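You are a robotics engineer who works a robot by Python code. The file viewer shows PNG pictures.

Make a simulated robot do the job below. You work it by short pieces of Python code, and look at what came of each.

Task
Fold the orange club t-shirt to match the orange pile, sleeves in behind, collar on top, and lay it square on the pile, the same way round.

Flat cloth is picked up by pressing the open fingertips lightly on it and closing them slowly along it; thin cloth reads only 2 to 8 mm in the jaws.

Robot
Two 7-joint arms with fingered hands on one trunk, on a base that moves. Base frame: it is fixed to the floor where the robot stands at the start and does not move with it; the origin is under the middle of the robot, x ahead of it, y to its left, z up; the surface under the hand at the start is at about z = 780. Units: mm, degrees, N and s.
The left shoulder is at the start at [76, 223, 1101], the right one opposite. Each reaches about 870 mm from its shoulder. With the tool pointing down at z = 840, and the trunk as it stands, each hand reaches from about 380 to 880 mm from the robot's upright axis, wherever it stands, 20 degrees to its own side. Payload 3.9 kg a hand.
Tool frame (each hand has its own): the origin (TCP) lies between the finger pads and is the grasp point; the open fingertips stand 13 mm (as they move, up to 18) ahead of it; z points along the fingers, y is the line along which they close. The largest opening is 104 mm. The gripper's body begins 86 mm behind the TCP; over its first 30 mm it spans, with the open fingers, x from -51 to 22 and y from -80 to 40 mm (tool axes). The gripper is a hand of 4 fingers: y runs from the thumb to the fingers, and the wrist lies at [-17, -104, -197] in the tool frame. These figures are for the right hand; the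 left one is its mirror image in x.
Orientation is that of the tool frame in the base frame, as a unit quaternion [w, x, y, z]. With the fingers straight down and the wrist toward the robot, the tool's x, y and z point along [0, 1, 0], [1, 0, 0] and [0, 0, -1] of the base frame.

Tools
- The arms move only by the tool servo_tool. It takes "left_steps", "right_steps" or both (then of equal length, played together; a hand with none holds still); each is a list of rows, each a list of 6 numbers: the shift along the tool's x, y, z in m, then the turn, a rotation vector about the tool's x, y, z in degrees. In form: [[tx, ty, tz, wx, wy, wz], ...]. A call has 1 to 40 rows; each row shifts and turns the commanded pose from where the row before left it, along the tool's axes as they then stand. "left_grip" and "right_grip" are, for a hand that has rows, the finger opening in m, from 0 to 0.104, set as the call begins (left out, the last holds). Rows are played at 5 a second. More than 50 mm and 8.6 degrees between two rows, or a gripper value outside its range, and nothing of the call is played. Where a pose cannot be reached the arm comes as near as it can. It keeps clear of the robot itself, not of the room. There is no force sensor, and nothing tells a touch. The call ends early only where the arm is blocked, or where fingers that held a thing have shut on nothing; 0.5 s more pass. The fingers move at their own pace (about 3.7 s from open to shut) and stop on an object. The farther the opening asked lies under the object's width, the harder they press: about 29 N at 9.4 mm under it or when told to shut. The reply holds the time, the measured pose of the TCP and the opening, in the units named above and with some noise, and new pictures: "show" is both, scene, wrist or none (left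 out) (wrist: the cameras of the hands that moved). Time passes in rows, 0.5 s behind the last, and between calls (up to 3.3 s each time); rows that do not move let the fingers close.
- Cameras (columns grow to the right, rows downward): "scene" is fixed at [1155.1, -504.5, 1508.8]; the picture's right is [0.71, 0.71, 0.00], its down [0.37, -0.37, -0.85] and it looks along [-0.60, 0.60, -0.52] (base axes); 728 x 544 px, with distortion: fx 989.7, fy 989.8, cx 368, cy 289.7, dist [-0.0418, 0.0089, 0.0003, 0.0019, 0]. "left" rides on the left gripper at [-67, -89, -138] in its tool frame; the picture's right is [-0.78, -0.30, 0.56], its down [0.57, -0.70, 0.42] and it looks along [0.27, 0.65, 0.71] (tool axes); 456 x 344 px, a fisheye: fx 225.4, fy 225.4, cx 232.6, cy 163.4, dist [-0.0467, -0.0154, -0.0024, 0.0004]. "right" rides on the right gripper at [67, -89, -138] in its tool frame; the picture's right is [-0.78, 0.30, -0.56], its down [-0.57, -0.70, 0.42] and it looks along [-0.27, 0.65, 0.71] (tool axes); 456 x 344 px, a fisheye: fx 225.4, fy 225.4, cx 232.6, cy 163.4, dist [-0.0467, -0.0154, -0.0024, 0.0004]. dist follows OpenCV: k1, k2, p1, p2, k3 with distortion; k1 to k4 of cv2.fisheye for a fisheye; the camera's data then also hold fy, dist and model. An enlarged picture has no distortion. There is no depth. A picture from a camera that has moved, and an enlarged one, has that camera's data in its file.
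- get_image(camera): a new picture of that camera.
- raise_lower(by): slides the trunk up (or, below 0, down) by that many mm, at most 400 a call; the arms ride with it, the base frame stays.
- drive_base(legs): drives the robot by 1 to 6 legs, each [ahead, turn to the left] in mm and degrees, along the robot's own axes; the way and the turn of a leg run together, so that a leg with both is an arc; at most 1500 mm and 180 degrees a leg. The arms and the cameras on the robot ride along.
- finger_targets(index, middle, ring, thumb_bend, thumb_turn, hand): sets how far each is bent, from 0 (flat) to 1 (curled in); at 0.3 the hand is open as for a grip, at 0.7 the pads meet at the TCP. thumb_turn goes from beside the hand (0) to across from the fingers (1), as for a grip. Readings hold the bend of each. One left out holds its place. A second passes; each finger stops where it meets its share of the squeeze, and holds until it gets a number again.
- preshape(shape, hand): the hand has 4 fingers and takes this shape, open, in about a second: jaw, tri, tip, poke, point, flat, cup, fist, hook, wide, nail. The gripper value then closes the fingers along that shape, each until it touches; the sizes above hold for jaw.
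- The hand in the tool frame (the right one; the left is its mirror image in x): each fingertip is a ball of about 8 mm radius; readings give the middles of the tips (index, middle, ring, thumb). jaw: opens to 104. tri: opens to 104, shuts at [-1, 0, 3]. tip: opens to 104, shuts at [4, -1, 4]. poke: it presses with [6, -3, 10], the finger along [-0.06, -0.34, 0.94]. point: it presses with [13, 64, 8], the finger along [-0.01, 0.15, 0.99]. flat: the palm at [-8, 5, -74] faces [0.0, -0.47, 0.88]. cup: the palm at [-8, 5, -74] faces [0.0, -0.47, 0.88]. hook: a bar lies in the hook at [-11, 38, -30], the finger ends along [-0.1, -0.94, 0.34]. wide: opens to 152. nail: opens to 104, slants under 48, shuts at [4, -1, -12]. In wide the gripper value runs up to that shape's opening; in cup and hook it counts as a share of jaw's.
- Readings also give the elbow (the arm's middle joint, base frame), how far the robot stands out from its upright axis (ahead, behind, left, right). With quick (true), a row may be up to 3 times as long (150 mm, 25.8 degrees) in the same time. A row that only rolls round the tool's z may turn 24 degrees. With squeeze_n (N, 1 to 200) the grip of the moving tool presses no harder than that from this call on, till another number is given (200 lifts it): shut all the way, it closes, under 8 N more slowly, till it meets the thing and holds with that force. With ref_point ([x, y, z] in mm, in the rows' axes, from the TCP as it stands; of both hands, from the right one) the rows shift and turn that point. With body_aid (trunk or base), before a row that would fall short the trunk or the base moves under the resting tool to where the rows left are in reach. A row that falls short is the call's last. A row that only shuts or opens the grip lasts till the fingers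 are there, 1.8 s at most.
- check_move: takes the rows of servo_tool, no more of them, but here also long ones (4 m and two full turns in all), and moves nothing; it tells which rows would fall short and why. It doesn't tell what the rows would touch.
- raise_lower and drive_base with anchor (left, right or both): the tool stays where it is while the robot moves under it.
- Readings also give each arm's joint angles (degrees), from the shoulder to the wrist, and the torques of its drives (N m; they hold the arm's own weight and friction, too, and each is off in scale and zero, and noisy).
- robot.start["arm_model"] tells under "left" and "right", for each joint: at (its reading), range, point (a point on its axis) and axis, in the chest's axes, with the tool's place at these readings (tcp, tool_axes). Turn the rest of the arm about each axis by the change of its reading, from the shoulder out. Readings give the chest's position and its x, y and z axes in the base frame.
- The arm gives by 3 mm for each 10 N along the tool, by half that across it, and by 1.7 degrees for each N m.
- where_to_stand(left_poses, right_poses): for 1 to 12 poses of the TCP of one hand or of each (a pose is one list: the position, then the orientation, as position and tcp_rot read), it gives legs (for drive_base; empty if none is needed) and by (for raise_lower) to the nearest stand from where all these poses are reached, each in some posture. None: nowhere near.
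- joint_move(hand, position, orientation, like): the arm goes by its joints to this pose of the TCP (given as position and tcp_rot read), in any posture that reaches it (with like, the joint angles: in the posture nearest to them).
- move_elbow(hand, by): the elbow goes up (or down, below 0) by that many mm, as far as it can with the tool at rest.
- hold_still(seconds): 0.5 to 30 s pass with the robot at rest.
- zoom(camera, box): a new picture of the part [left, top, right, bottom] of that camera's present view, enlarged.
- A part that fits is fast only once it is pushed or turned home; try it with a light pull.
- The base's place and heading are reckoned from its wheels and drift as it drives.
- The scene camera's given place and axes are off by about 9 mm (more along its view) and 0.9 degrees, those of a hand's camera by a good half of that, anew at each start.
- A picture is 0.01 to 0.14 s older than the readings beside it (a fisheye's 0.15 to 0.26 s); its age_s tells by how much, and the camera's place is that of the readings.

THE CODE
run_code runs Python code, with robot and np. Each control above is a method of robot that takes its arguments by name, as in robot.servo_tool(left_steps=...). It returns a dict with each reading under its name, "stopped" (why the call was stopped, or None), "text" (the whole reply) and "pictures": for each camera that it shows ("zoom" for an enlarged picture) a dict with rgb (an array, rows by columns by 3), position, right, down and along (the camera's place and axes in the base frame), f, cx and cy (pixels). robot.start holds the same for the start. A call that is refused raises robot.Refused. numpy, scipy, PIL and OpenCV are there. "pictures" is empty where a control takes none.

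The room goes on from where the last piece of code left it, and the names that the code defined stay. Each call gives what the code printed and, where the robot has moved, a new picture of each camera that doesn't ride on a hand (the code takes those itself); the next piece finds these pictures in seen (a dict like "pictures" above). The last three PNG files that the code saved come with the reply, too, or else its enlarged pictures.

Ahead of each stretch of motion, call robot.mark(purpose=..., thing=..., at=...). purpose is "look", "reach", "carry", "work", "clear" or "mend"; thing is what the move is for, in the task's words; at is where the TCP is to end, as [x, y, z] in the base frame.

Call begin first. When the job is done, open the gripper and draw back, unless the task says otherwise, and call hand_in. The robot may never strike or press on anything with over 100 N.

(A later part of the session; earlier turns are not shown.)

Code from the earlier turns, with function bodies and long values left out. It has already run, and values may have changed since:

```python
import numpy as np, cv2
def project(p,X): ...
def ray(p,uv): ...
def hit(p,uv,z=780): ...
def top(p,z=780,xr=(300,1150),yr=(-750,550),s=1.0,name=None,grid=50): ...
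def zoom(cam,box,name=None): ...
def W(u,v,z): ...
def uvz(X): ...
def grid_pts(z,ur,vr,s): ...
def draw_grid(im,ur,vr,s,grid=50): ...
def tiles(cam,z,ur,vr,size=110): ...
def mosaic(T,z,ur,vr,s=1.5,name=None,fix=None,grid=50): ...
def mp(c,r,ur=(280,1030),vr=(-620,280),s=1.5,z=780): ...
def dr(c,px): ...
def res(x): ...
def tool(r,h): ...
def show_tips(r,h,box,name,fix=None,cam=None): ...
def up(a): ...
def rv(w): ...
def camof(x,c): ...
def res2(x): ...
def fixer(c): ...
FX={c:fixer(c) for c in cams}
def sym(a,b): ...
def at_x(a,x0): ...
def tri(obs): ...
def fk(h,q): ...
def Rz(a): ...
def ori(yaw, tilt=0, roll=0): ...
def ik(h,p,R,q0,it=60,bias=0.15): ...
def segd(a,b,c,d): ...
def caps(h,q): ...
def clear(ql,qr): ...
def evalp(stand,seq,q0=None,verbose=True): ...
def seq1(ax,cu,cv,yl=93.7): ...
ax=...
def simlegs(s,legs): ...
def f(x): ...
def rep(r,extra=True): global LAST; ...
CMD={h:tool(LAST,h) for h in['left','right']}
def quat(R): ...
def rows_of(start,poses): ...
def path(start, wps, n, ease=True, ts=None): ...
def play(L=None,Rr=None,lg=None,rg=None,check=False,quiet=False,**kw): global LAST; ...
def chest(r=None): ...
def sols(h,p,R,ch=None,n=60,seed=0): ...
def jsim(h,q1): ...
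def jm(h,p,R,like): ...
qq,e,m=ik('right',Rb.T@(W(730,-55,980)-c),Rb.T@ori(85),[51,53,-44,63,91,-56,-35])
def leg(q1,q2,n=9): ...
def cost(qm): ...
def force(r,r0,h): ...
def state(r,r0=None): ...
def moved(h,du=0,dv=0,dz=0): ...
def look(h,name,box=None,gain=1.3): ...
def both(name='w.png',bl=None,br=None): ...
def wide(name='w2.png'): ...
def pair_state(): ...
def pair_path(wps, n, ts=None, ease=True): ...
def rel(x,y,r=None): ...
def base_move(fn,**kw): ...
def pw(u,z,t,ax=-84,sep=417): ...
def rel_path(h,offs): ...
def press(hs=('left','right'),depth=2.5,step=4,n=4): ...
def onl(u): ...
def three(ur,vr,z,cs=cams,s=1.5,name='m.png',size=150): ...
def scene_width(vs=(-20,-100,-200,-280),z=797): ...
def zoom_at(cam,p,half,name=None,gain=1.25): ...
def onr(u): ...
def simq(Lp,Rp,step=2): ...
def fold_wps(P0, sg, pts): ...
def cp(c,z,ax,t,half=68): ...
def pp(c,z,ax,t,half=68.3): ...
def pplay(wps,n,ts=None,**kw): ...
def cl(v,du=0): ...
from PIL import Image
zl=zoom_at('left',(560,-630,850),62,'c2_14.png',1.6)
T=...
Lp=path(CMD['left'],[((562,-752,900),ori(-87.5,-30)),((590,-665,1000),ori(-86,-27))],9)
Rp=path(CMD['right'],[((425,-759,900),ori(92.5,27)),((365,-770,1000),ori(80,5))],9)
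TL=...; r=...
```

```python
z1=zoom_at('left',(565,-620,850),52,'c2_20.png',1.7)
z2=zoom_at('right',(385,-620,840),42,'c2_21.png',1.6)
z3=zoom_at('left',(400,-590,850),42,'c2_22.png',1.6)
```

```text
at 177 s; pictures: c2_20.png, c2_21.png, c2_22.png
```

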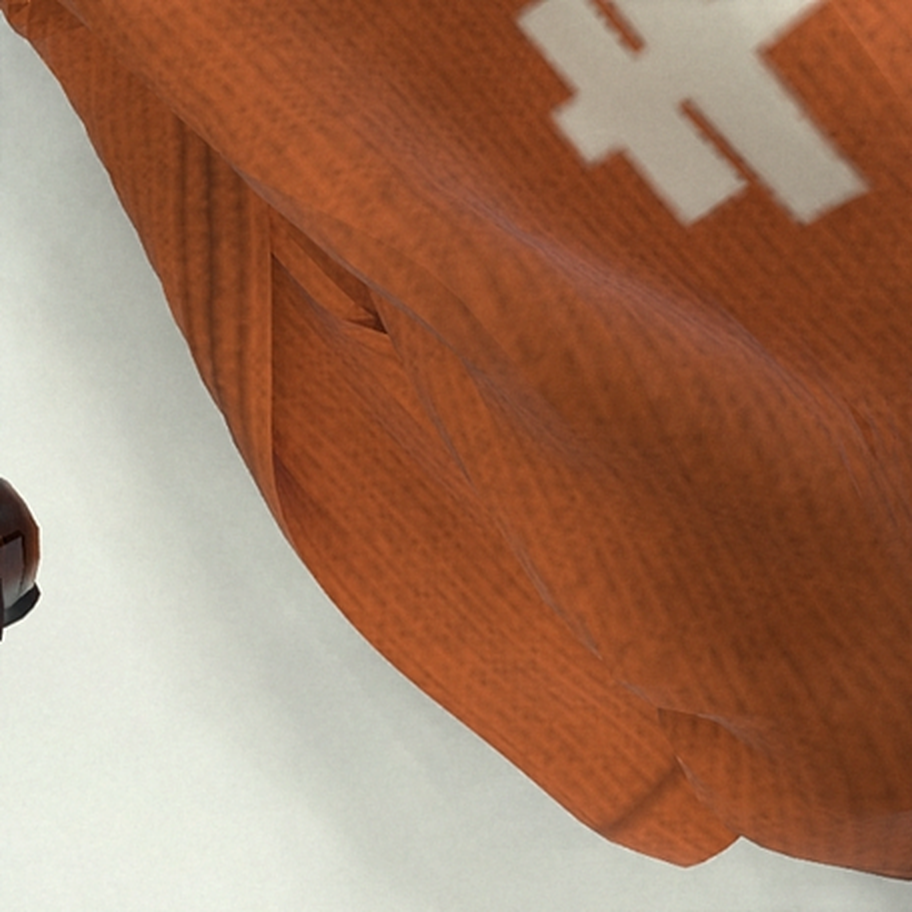

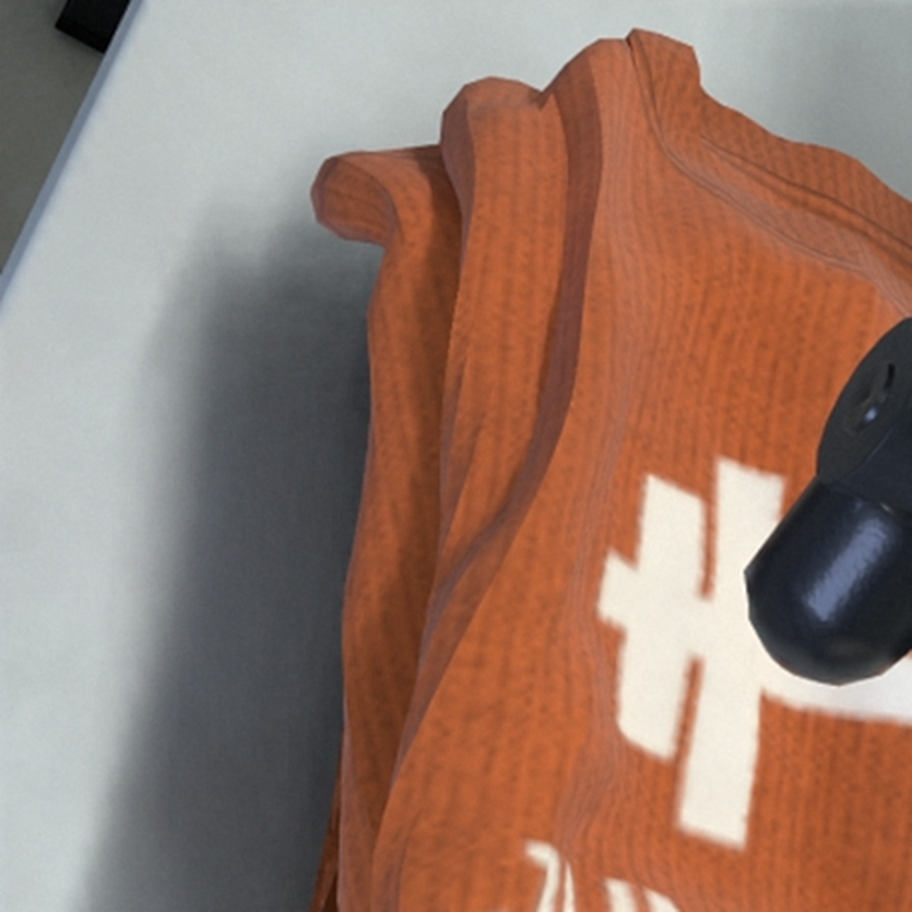

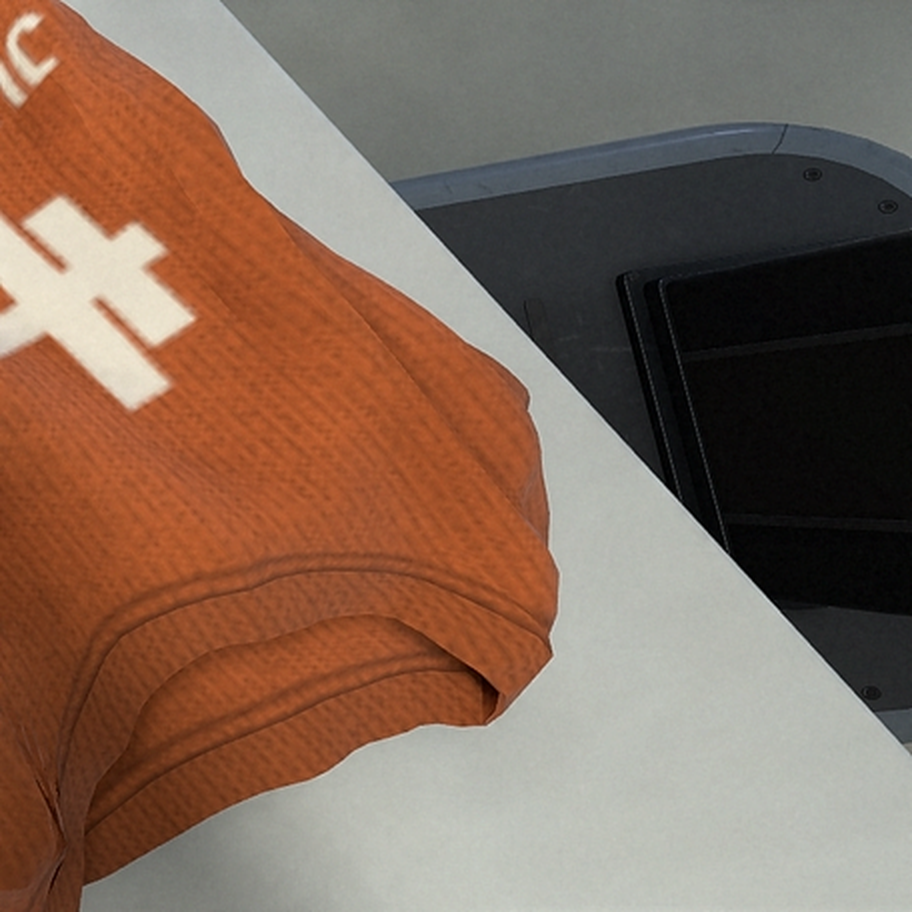

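```python
ur=(340,620); vr=(-780,-490); s=2.0
zs=np.arange(815,896,2.0)
def g(im): 
    x=im.astype(np.float32)[...,0]+im.astype(np.float32)[...,1]
    return cv2.GaussianBlur(x,(0,0),1.0)-cv2.GaussianBlur(x,(0,0),5)
sc=[]
for z in zs:
    A=g(mosaic(TL,z,ur,vr,s,None,FX['left'])); B=g(mosaic(T,z,ur,vr,s,None,FX['left']))
    A=np.clip(A,-8,8);B=np.clip(B,-8,8)
    bl=lambda x: cv2.GaussianBlur(x,(0,0),9)
    sc.append(bl(A*B)/np.sqrt(bl(A*A)*bl(B*B)+1e-3))
sc=np.array(sc); Z=zs[sc.argmax(0)]; Q=sc.max(0)
import matplotlib; matplotlib.use('Agg'); import matplotlib.pyplot as plt
fig,ax=plt.subplots(1,2,figsize=(17,8))
ext=[vr[1],vr[0],ur[0],ur[1]]
m=ax[0].imshow(np.where(Q>0.25,Z,np.nan),extent=ext,cmap='turbo',vmin=825,vmax=890); plt.colorbar(m,ax=ax[0]); ax[0].grid(alpha=.3)
ax[1].imshow(np.clip(mosaic(TL,858,ur,vr,s,None,FX['left'])*1.5,0,255).astype(np.uint8),extent=ext); ax[1].grid(alpha=.3)
plt.tight_layout(); plt.savefig('c2_23.png',dpi=95); plt.close()
print(uvz(T[0]['position']),np.percentile(Q,[25,50,75,90]))
```

```text
Traceback (most recent call last):
  File "code83", line 13, in <module>
    import matplotlib; matplotlib.use('Agg'); import matplotlib.pyplot as plt
    ^^^^^^^^^^^^^^^^^
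ModuleNotFoundError: No module named 'matplotlib'
at 177 s; pictures: none, as the robot has not moved
```

```python
def hmap(Z,Q,name,ur,vr,s,base,lo=825,hi=889,thr=0.25):
    c=cv2.applyColorMap(np.clip((Z-lo)/(hi-lo)*255,0,255).astype(np.uint8),cv2.COLORMAP_TURBO)[...,::-1].copy(); c[Q<thr]=0
    a=np.array(draw_grid(c,ur,vr,s,50)); b=np.array(draw_grid(np.clip(base*1.5,0,255).astype(np.uint8),ur,vr,s,50))
    im=Image.fromarray(np.hstack([a,b])); im.resize((int(im.width*1.4),int(im.height*1.4))).save(name)
hmap(Z,Q,'c2_23.png',ur,vr,s,mosaic(TL,858,ur,vr,s,None,FX['left']))
print(uvz(T[0]['position']),np.percentile(Q,[25,50,75,90]))
us=np.arange(600,360,-15); vs=np.arange(-520,-770,-20)
print('    ',*['%4d'%v for v in vs])
for u in us:
    i=int((ur[1]-u)*s)
    print(u,' ',*['%4d'%Z[i,int((vr[1]-v)*s)] if Q[i,int((vr[1]-v)*s)]>0.25 else '   .' for v in vs])
```

```text
Traceback (most recent call last):
  File "code84", line 5, in <module>
    hmap(Z,Q,'c2_23.png',ur,vr,s,mosaic(TL,858,ur,vr,s,None,FX['left']))
                                 ~~~~~~^^^^^^^^^^^^^^^^^^^^^^^^^^^^^^^^
  File "code5", line 31, in mosaic
    G=grid_pts(z,ur,vr,s); out=np.zeros(G.shape[:2]+(3,),np.uint8); best=np.zeros(G.shape[:2])
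  File "code5", line 8, in grid_pts
    Vv,Uu=np.meshgrid(vs,us); return Uu[...,None]*U+Vv[...,None]*V+z*Z
                                     ~~~~~~~~~~~~~~~~~~~~~~~~~~~~~^~~~
ValueError: operands could not be broadcast together with shapes (560,580,3) (560,580)
at 177 s; pictures: none, as the robot has not moved
```

```python
HM=Z.copy(); Z=np.array([0,0,1.0])
import types
used=set()
for n_,f_ in list(globals().items()):
    if isinstance(f_,types.FunctionType): used|=set(f_.__code__.co_names)
print([n_ for n_ in ('g','A','B','s','sc','Q','zs','bl','ur','vr','a','b','z','T','TL','TR','z1','z2','z3','im','i','f','r','k') if n_ in used])
print(W(500,-600,850), uvz(W(500,-600,850)))
hmap(HM,Q,'c2_23.png',ur,vr,s,mosaic(TL,858,ur,vr,s,None,FX['left']))
print(uvz(T[0]['position']),np.percentile(Q,[25,50,75,90]))
def table(HM,Q,ur,vr,s,us,vs,thr=0.25):
    print('    ',*['%4d'%v for v in vs])
    for u in us:
        i=int((ur[1]-u)*s)
        print(u,' '[:0],*['%4d'%HM[i,int((vr[1]-v)*s)] if Q[i,int((vr[1]-v)*s)]>thr else '   .' for v in vs])
table(HM,Q,ur,vr,s,np.arange(600,360,-10),np.arange(-520,-770,-20))
```

```text
['T']
[ 709.6 -326.3  850. ] [ 500. -600.  850.]
[ 493.4 -747.6 1030.5] [0.3 0.4 0.6 0.8]
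     -520 -540 -560 -580 -600 -620 -640 -660 -680 -700 -720 -740 -760
600     .    .  843  847  849  849  847  847  845  839    .  881  861
590     .  839  843  847  849  849  847  847  845  839    .    .  847
580   839  839  841  847  845  841  857  847    .    .    .    .  837
570   841  839    .  849  845  887  875  871  865  855    .  843  835
560   841    .    .    .  881  823  827  845  845  867  825    .  815
550   861    .  843  873  869  865  879  821  869  867  847  893  839
540   861  887  827  873  841  855  879  851    .  865    .  823  841
530   861  871  875  873  851  879    .  861  861  865    .  841  839
520   825  873  875    .  881    .  859  859  861  863    .  837  831
510   853    .  875  879  879  857  857  859  863  861  851  853  831
500   837    .    .  869    .  859  859  863  865  861  865  827  831
490   837  849  861  867  861  859  863  863  867  861  861  853  877
480   839  861  861  863  861  861  871  871  863  857  859  853  839
470   839  849  859  861  861  863  871  871  859  857  861  849  841
460   839  843  877  883  867  871  871  865  857  857  863    .  839
450   841  843  837  843  869  871  867  859  855  859  843    .    .
440   839  843  815  845  869  861  859  857  855  859  861    .    .
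430   837  841  869  867  865  859  859  857  855  861  873  859    .
420   835    .  841  835  861  859  859  859  857  861  875    .  889
410   835  855    .  817  861  859  859  859  859  863  829    .    .
400     .  849  853  855  853  871  861  859  867  869  895    .    .
390     .    .    .  855  831  869  857  869  867  865  865    .    .
380     .  835  835    .  861  843  857  867  863  853  855    .  853
370   815  835  839    .    .  837  853  815  857  839  841  867    .
at 177 s; pictures: c2_23.png
```

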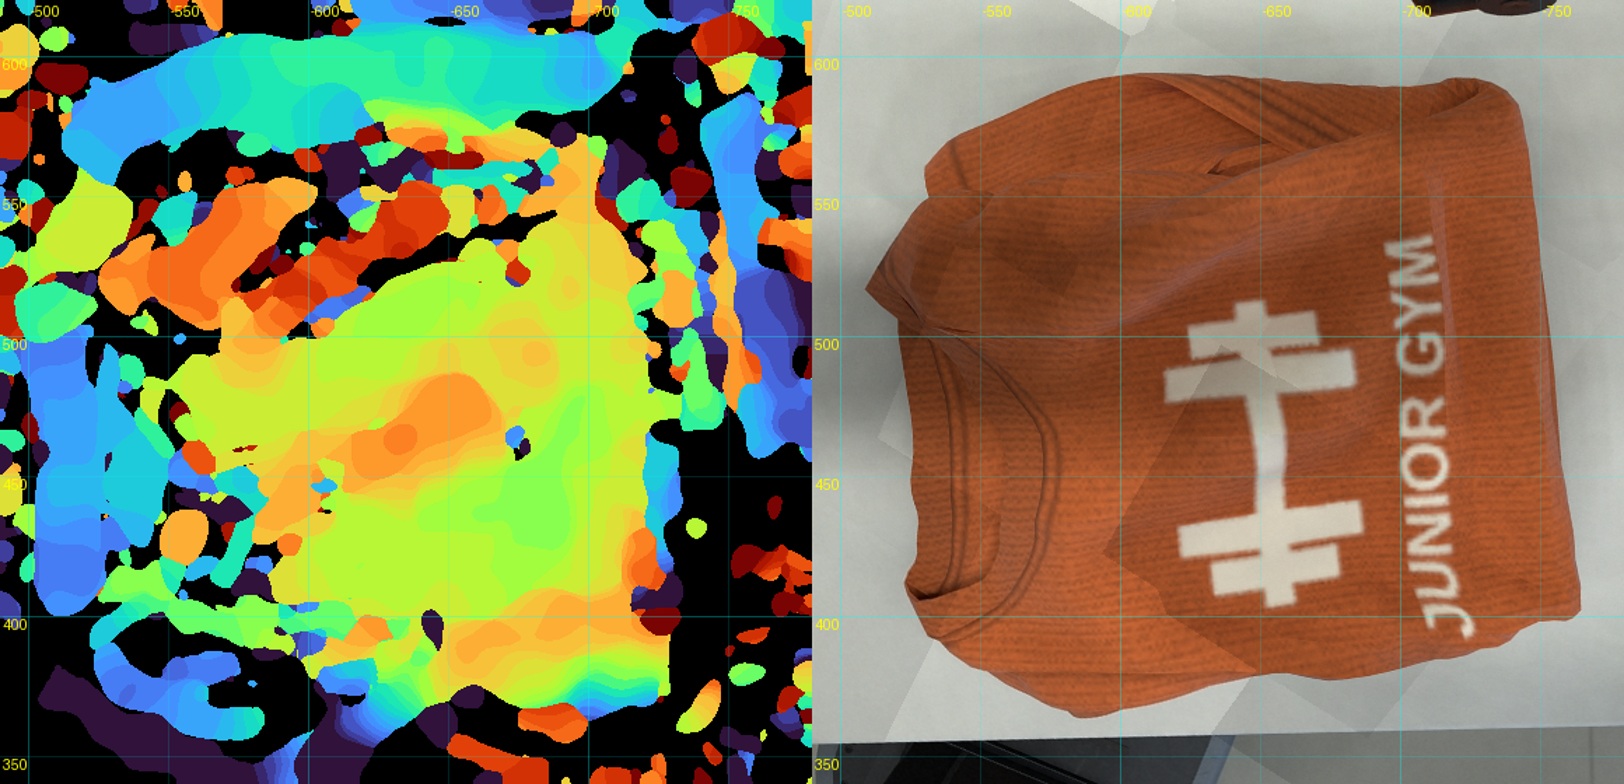

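```python
TIPS=np.array([[-12,59,3],[11,60,4],[35,60,0],[0,-60,1]],float)
def tp(p,R):   # waypoint that puts the left middle fingertip's centre at p
    return (tuple(np.array(p,float)-uvz(R@TIPS[1])),R)
for ro in (-4,0,4):
    R=ori(12,-25,ro); print(ro,[uvz(R@(t-TIPS[1])).tolist() for t in TIPS], uvz(R@(np.array([-67,-89,-138])-TIPS[1])))
Rs_=ori(12,-25,0)
Lp=path(CMD['left'],[tp((492,-600,915),ori(2,-25)),tp((497,-597,865),Rs_)],19)
Lp2=path(Lp[-1],[tp((565,-585,862),Rs_),tp((615,-610,880),ori(6,-25)),tp((612,-612,846),ori(6,-25)),tp((585,-615,846),ori(6,-25))],10)
Lp3=path(Lp2[-1],[tp((600,-612,930),ori(6,-25)),tp((340,-595,920),ori(6,-5)),tp((335,-595,820),ori(6,0)),tp((385,-590,846),ori(6,0))],20)
r=robot.check_move(left_steps=rows_of(CMD['left'],Lp+Lp2)); print(r['text'][:900])
r=robot.check_move(left_steps=rows_of(CMD['left'],Lp[1::2]+Lp2[1::2]+Lp3)); print(r['text'][:900])
for h in ('left','right'): print(h,[j['range'] for j in robot.start['arm_model'][h]['joints']] if 'joints' in robot.start['arm_model'][h] else robot.start['arm_model'][h].get('range'))
```

```text
-4 [[4.944921628600318, -22.33416475088146, 2.780797541620921], [0.0, 0.0, 0.0], [-4.078301427291305, 23.89479516002036, 2.0991002188607544], [-102.58806078758077, -32.81017331495818, 54.12192079819454]] [-57.2 -81.6 196.3]
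0 [[4.3088491401401585, -22.597959523912653, 1.3289260487773495], [0.0, 0.0, 0.0], [-3.3363484246343953, 23.827011527087222, 3.6252311481466], [-102.85315677471249, -33.10785990445596, 53.433114769993885]] [-57.2 -91.9 191.7]
4 [[3.647465419323895, -22.752577331369185, -0.1273608845029245], [0.0, 0.0, 0.0], [-2.578141067821245, 23.643145089076935, 5.133700315685637], [-103.13543681712216, -33.35441093091764, 52.73106242048313]] [ -57.5 -101.9  186.4]
every row is in reach
left fingertips at the last pose, as now bent (base frame): [[777.0, -337.0, 861.0], [767.0, -320.0, 861.0], [757.0, -301.0, 864.0], [732.0, -354.0, 884.0]]
left hand would fall short: row 28, 29, 30, 31, 32 (row 28: the arm would meet the robot's body; short by 23.0 mm and 2.0 degrees; another posture of the arm reaches the last pose; with body_aid the robot looks for a place from which the rows are in reach)
left fingertips at the last pose, as now bent (base frame): [[583.0, -402.0, 846.0], [573.0, -385.0, 846.0], [562.0, -367.0, 850.0], [533.0, -422.0, 847.0]]
left [[-66.0, 170.0], [-23.0, 147.0], [-147.0, 147.0], [2.0, 144.0], [-164.0, 164.0], [-115.0, 115.0], [-172.0, 172.0]]
right [[-66.0, 170.0], [-23.0, 147.0], [-147.0, 147.0], [2.0, 144.0], [-164.0, 164.0], [-115.0, 115.0], [-172.0, 172.0]]
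at 177 s; pictures: scene
```

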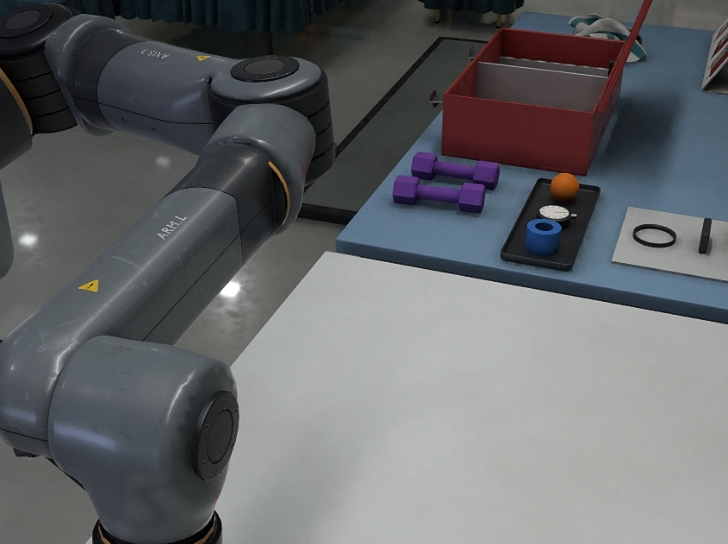

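```python
TIPSR=TIPS*np.array([-1,1,1])
def tpr(p,R): return (tuple(np.array(p,float)-uvz(R@TIPSR[1])),R)
for yaw,tl in ((186,-25),(170,-25),(160,-25)):
    Rn=ori(yaw,tl)
    Rp=path(CMD['right'],[tpr((325,-640,930),ori(yaw-25,tl+5)),tpr((330,-595,825),Rn),tpr((388,-590,846),Rn)],24)
    r=robot.check_move(right_steps=rows_of(CMD['right'],Rp)); print(yaw,tl,r['text'][:500])
    print([uvz(Rn@(t-TIPSR[1])).tolist() for t in TIPSR], uvz(Rn@(np.array([67,-89,-138])-TIPSR[1])))
```

```text
186 -25 every row is in reach
right fingertips at the last pose, as now bent (base frame): [[641.0, -366.0, 860.0], [631.0, -349.0, 860.0], [619.0, -332.0, 863.0], [677.0, -334.0, 883.0]]
[[2.885194478623136, -22.82344427069244, 1.3289260487773495], [0.0, 0.0, 0.0], [-4.189895577158101, 23.69182293904415, 3.6252311481466], [108.05005632997911, 0.2959274657770263, 53.433114769993885]] [ 82.8 -69.7 191.7]
170 -25 every row is in reach
right fingertips at the last pose, as now bent (base frame): [[639.0, -376.0, 860.0], [634.0, -357.0, 860.0], [627.0, -337.0, 863.0], [683.0, -355.0, 883.0]]
[[-3.517566891777152, -22.734570123905012, 1.3289260487773495], [0.0, 0.0, 0.0], [2.5027653010991973, 23.92893363629315, 3.6252311481466], [103.94594905816705, -29.49816808504571, 53.433114769993885]] [ 60.3 -89.8 191.7]
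160 -25 every row is in reach
right fingertips at the last pose, as now bent (base frame): [[637.0, -382.0, 860.0], [635.0, -362.0, 860.0], [631.0, -341.0, 863.0], [683.0, -369.0, 883.0]]
[[-7.411943818818334, -21.778361838842738, 1.3289260487773495], [0.0, 0.0, 0.0], [6.619958391947635, 23.130798732672197, 3.6252311481466], [97.24447339421394, -47.10004925962055, 53.433114769993885]] [ 43.8 -99.  191.7]
at 177 s; pictures: scene
```

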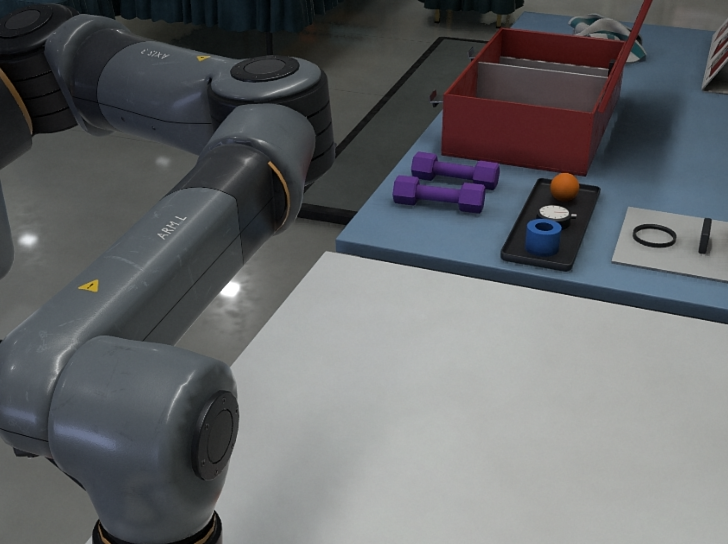

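```python
robot.mark(purpose='mend',thing='orange club t-shirt',at=W(*tp((535,-591,865),ori(12,-25,-2))[0]).round().tolist())
Rs_=ori(12,-25,-2)
Lp=path(CMD['left'],[tp((490,-601,915),ori(2,-25,-2)),tp((494,-598,866),Rs_)],18)
Rp=path(CMD['right'],[((335,-800,985),ori(140,-15))],18)
r=play(Lp,Rp,check=True)
if 'every row' in r['text']:
    r=play(Lp,Rp,lg=104,rg=104)
    T1=tiles('left',862,(440,640),(-720,-480),90); mosaic(T1,862,(440,640),(-720,-480),3.5,'c2_24.png',FX['left'],50)
    wide('c2_25.png')
```

```text
every row is in reach
left fingertips at the last pose, as now bent (base frame): [[691.0, -362.0, 881.0], [679.0, -347.0, 881.0], [667.0, -329.0, 884.0], [648.0, -384.0, 904.0]]
right fingertips at the last pose, as now bent (base frame): [[621.0, -580.0, 973.0], [626.0, -561.0, 973.0], [631.0, -541.0, 976.0], [673.0, -585.0, 988.0]]
left err [-0.  -1.   0.2] deg 0.3
right err [ 0.3  0.  -1.4] deg 0.6
t 180.6 stopped None
left [ 444.9 -620.6  895.5] yaw 11.7 z [-0.41, -0.12, -0.91] open 96.2 q [82.0, 38.0, -89.0, 118.0, 70.0, -82.0, 136.0]
right [ 335.3 -800.   983.6] yaw 139.7 z [0.2, -0.16, -0.97] open 99.8 q [50.0, 85.0, -45.0, 128.0, 115.0, -97.0, -107.0]
base [  62.7 -396.4] -23.6 chest z 1198.5
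at 183 s; pictures: scene, c2_24.png, c2_25.png
```

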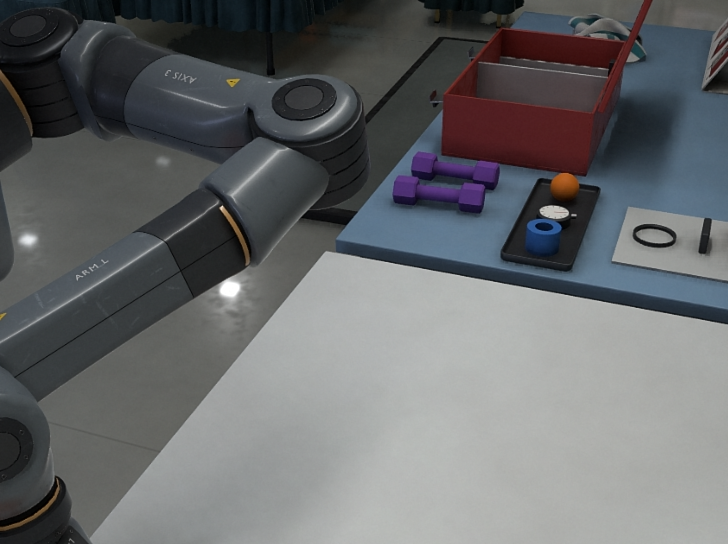

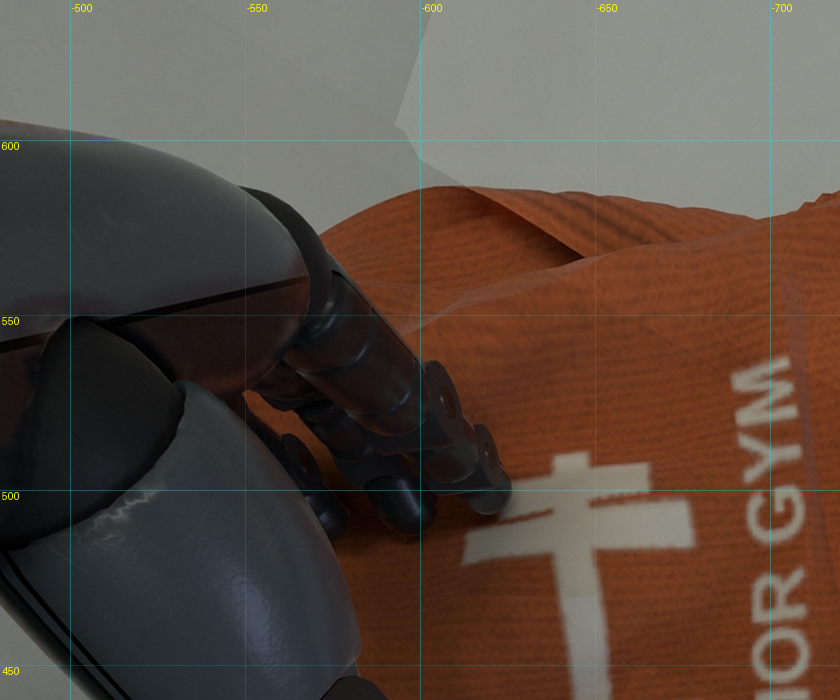

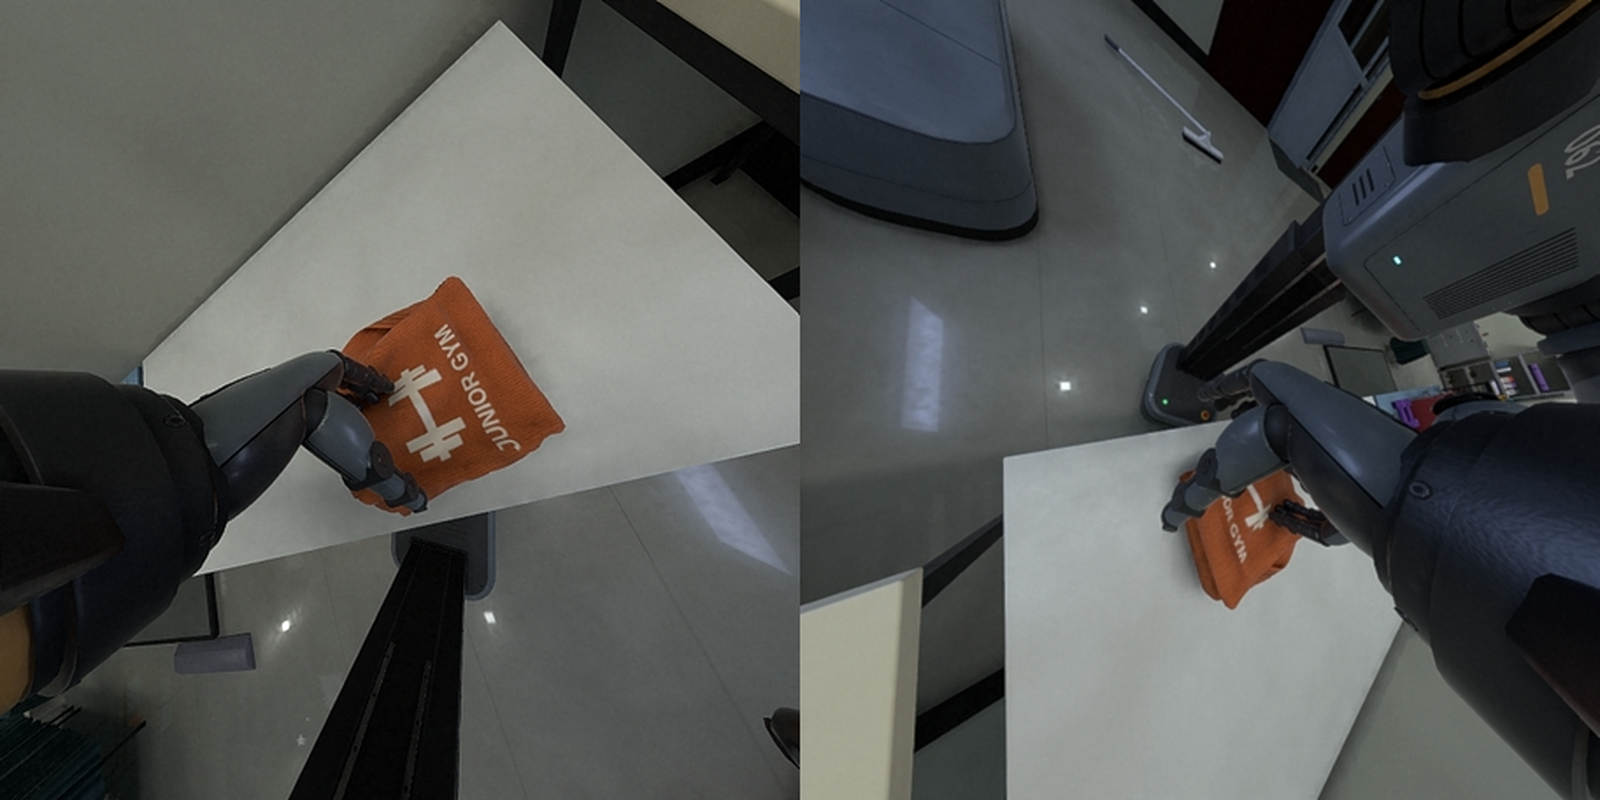

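```python
za=zoom_at('right',(550,-610,855),32,'c2_26.png',1.6)
Lp=path(CMD['left'],[tp((530,-592,864),Rs_)],4)
r=play(Lp)
zb=zoom_at('right',(550,-610,855),32,'c2_27.png',1.6)
T2=tiles('left',862,(360,640),(-780,-480),90); mosaic(T2,862,(360,640),(-780,-480),3,'c2_28.png',FX['left'],50)
```

```text
left err [-0.1 -0.9 -0.2] deg 0.4
t 188.6 stopped None
left [ 480.8 -614.5  893.1] yaw 11.6 z [-0.41, -0.12, -0.91] open 96.2 q [81.0, 41.0, -89.0, 115.0, 70.0, -80.0, 130.0]
right [ 335.1 -799.9  983.5] yaw 139.6 z [0.2, -0.16, -0.97] open 99.8 q [50.0, 85.0, -45.0, 128.0, 115.0, -97.0, -107.0]
base [  62.7 -396.4] -23.6 chest z 1198.5
at 193 s; pictures: scene, c2_26.png, c2_27.png, c2_28.png
```

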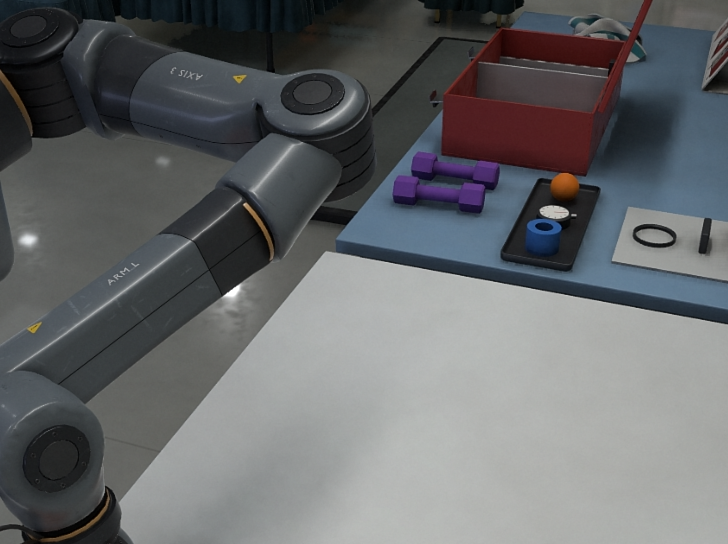

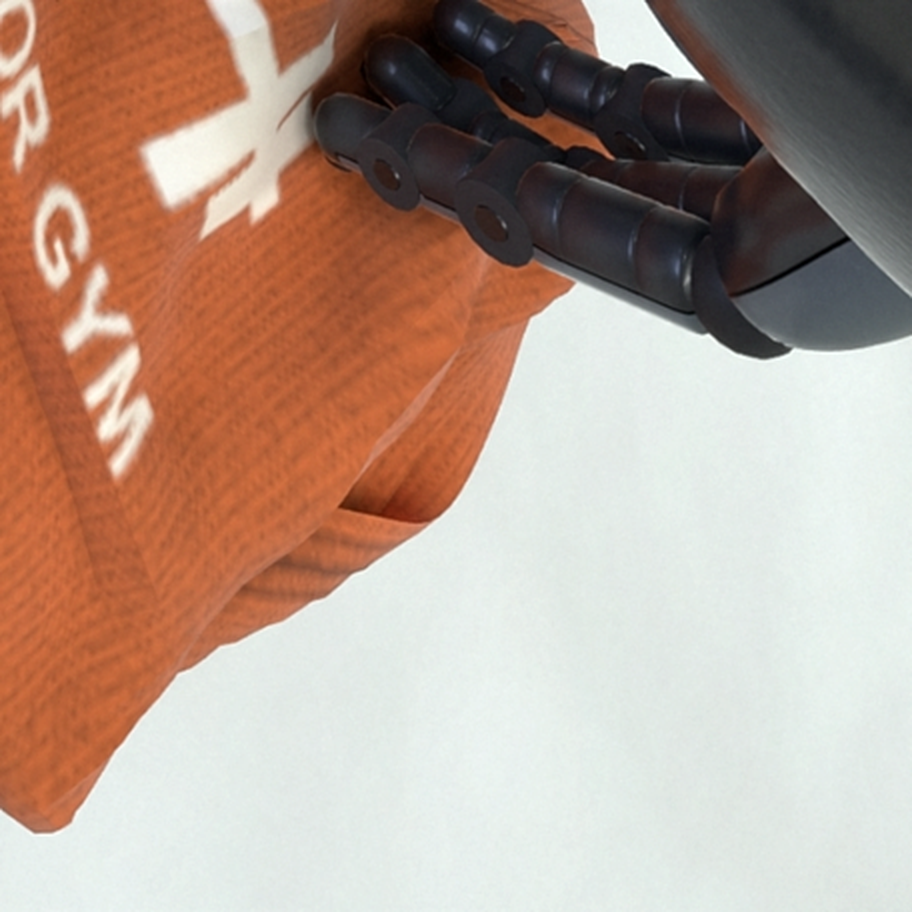

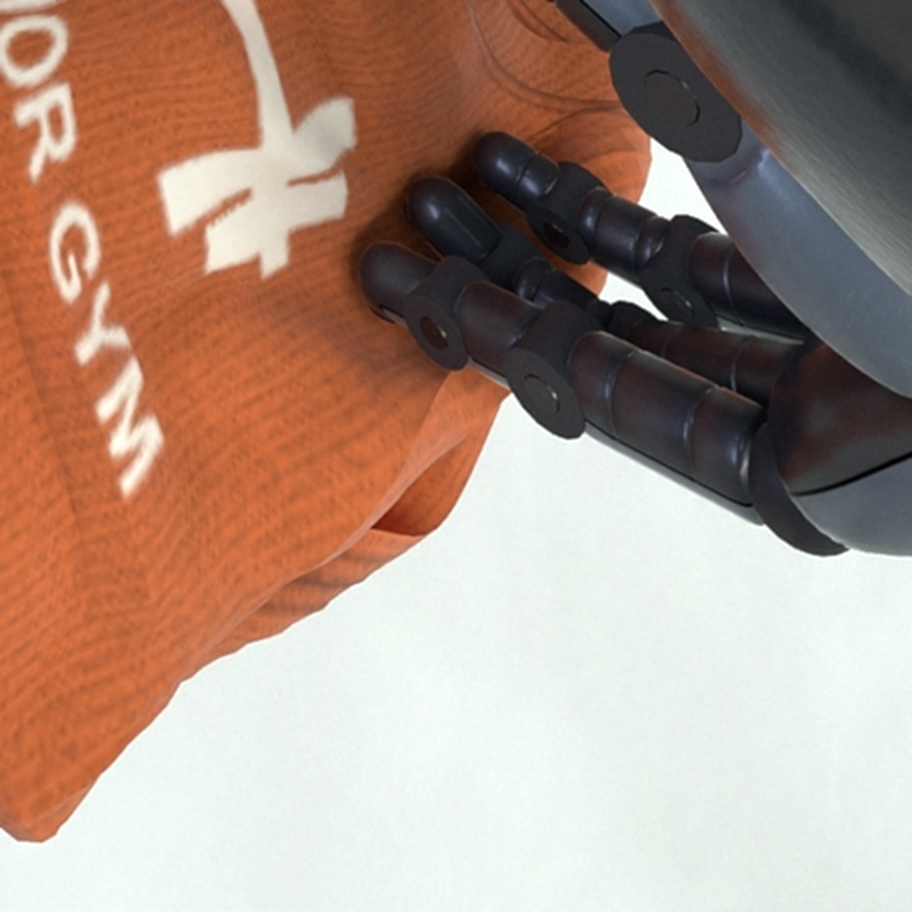

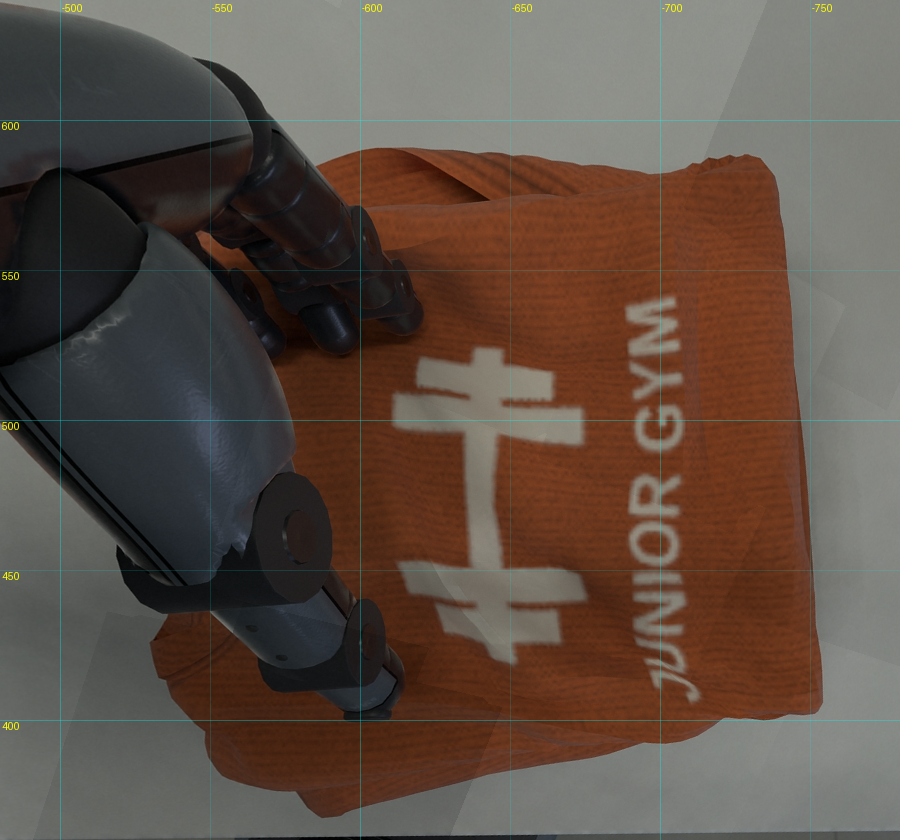

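```python
Lp=path(CMD['left'],[tp((552,-590,862),ori(10,-25,-2))],3)
r=play(Lp)
zb=zoom_at('right',(550,-610,855),32,'c2_29.png',1.6)
T3=tiles('left',862,(340,640),(-780,-480),90); mosaic(T3,862,(340,640),(-780,-480),3,'c2_30.png',FX['left'],50)
```

```text
left err [ 0.3 -0.2  0.2] deg 0.2
t 196.1 stopped None
left [ 502.4 -610.   891.5] yaw 10.0 z [-0.41, -0.1, -0.91] open 96.2 q [81.0, 42.0, -89.0, 113.0, 71.0, -79.0, 125.0]
right [ 335.  -799.7  983.6] yaw 139.6 z [0.2, -0.16, -0.97] open 99.8 q [50.0, 85.0, -45.0, 128.0, 115.0, -97.0, -107.0]
base [  62.7 -396.4] -23.6 chest z 1198.5
at 202 s; pictures: scene, c2_29.png, c2_30.png
```

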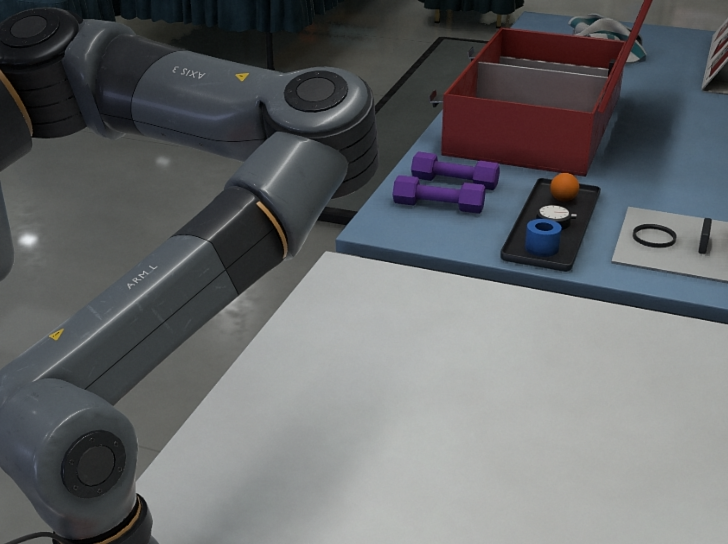

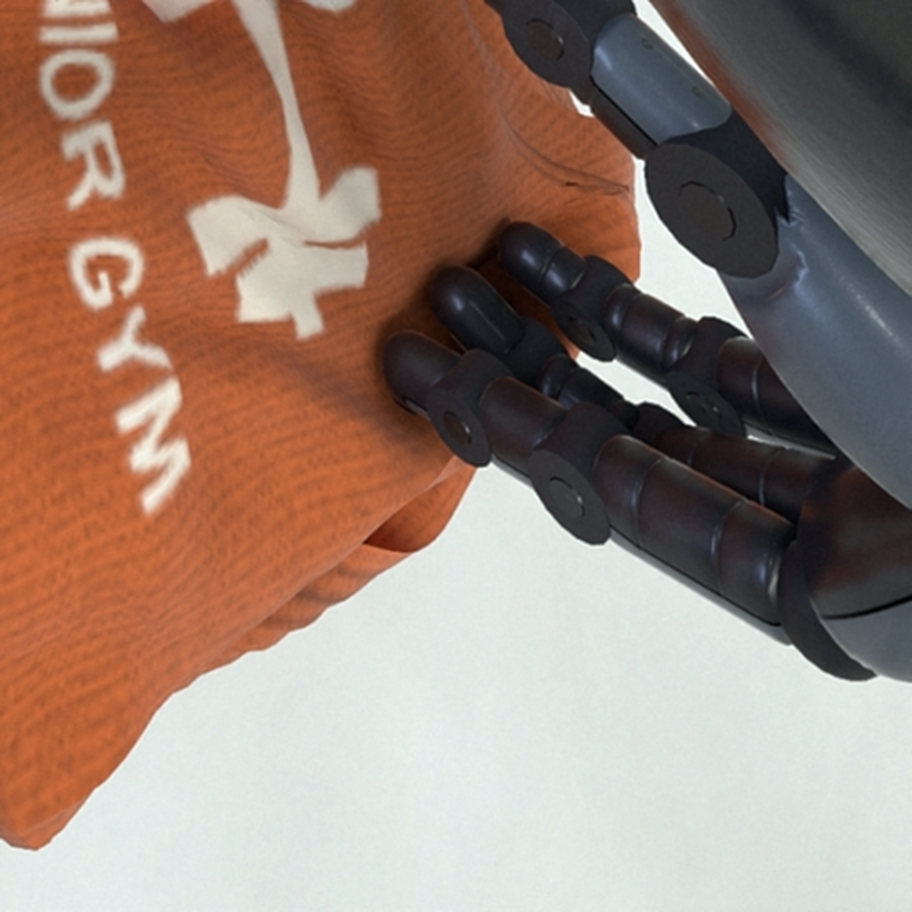

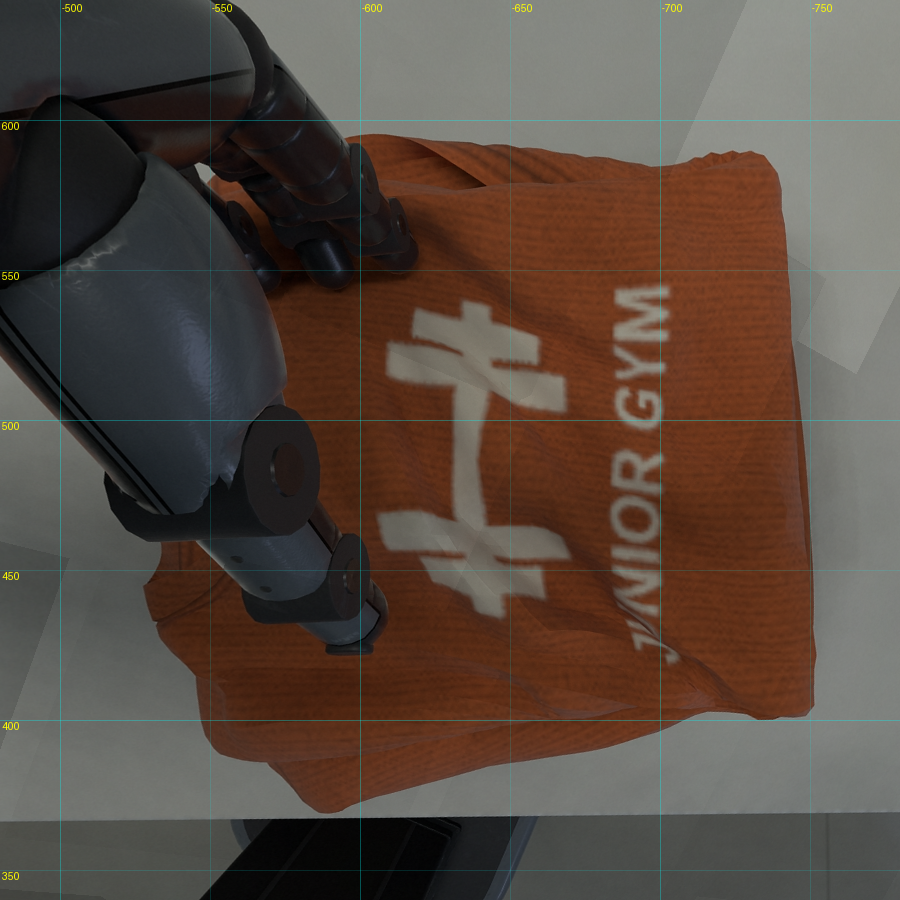

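```python
Rf=ori(4,-25,-2)
robot.mark(purpose='mend',thing='orange club t-shirt',at=W(*tp((586,-613,845),Rf)[0]).round().tolist())
Lp=path(CMD['left'],[tp((555,-592,888),ori(9,-25,-2)),tp((612,-606,884),Rf),tp((624,-609,846),Rf),tp((586,-613,845),Rf)],12,ts=[0,0.18,0.42,0.64,1])
r=play(Lp)
zb=zoom_at('right',(560,-610,855),32,'c2_31.png',1.6)
T4=tiles('left',855,(340,640),(-780,-480),90); mosaic(T4,855,(340,640),(-780,-480),3,'c2_32.png',FX['left'],50)
```

```text
left err [ 0.1 -0.5  0.4] deg 0.2
t 204.7 stopped None
left [ 534.4 -627.9  874.7] yaw 3.8 z [-0.42, -0.07, -0.91] open 96.2 q [80.0, 38.0, -89.0, 103.0, 70.0, -75.0, 114.0]
right [ 334.9 -799.9  983.6] yaw 139.6 z [0.2, -0.16, -0.97] open 99.8 q [50.0, 85.0, -45.0, 128.0, 114.0, -96.0, -107.0]
base [  62.7 -396.4] -23.6 chest z 1201.1
at 210 s; pictures: scene, c2_31.png, c2_32.png
```

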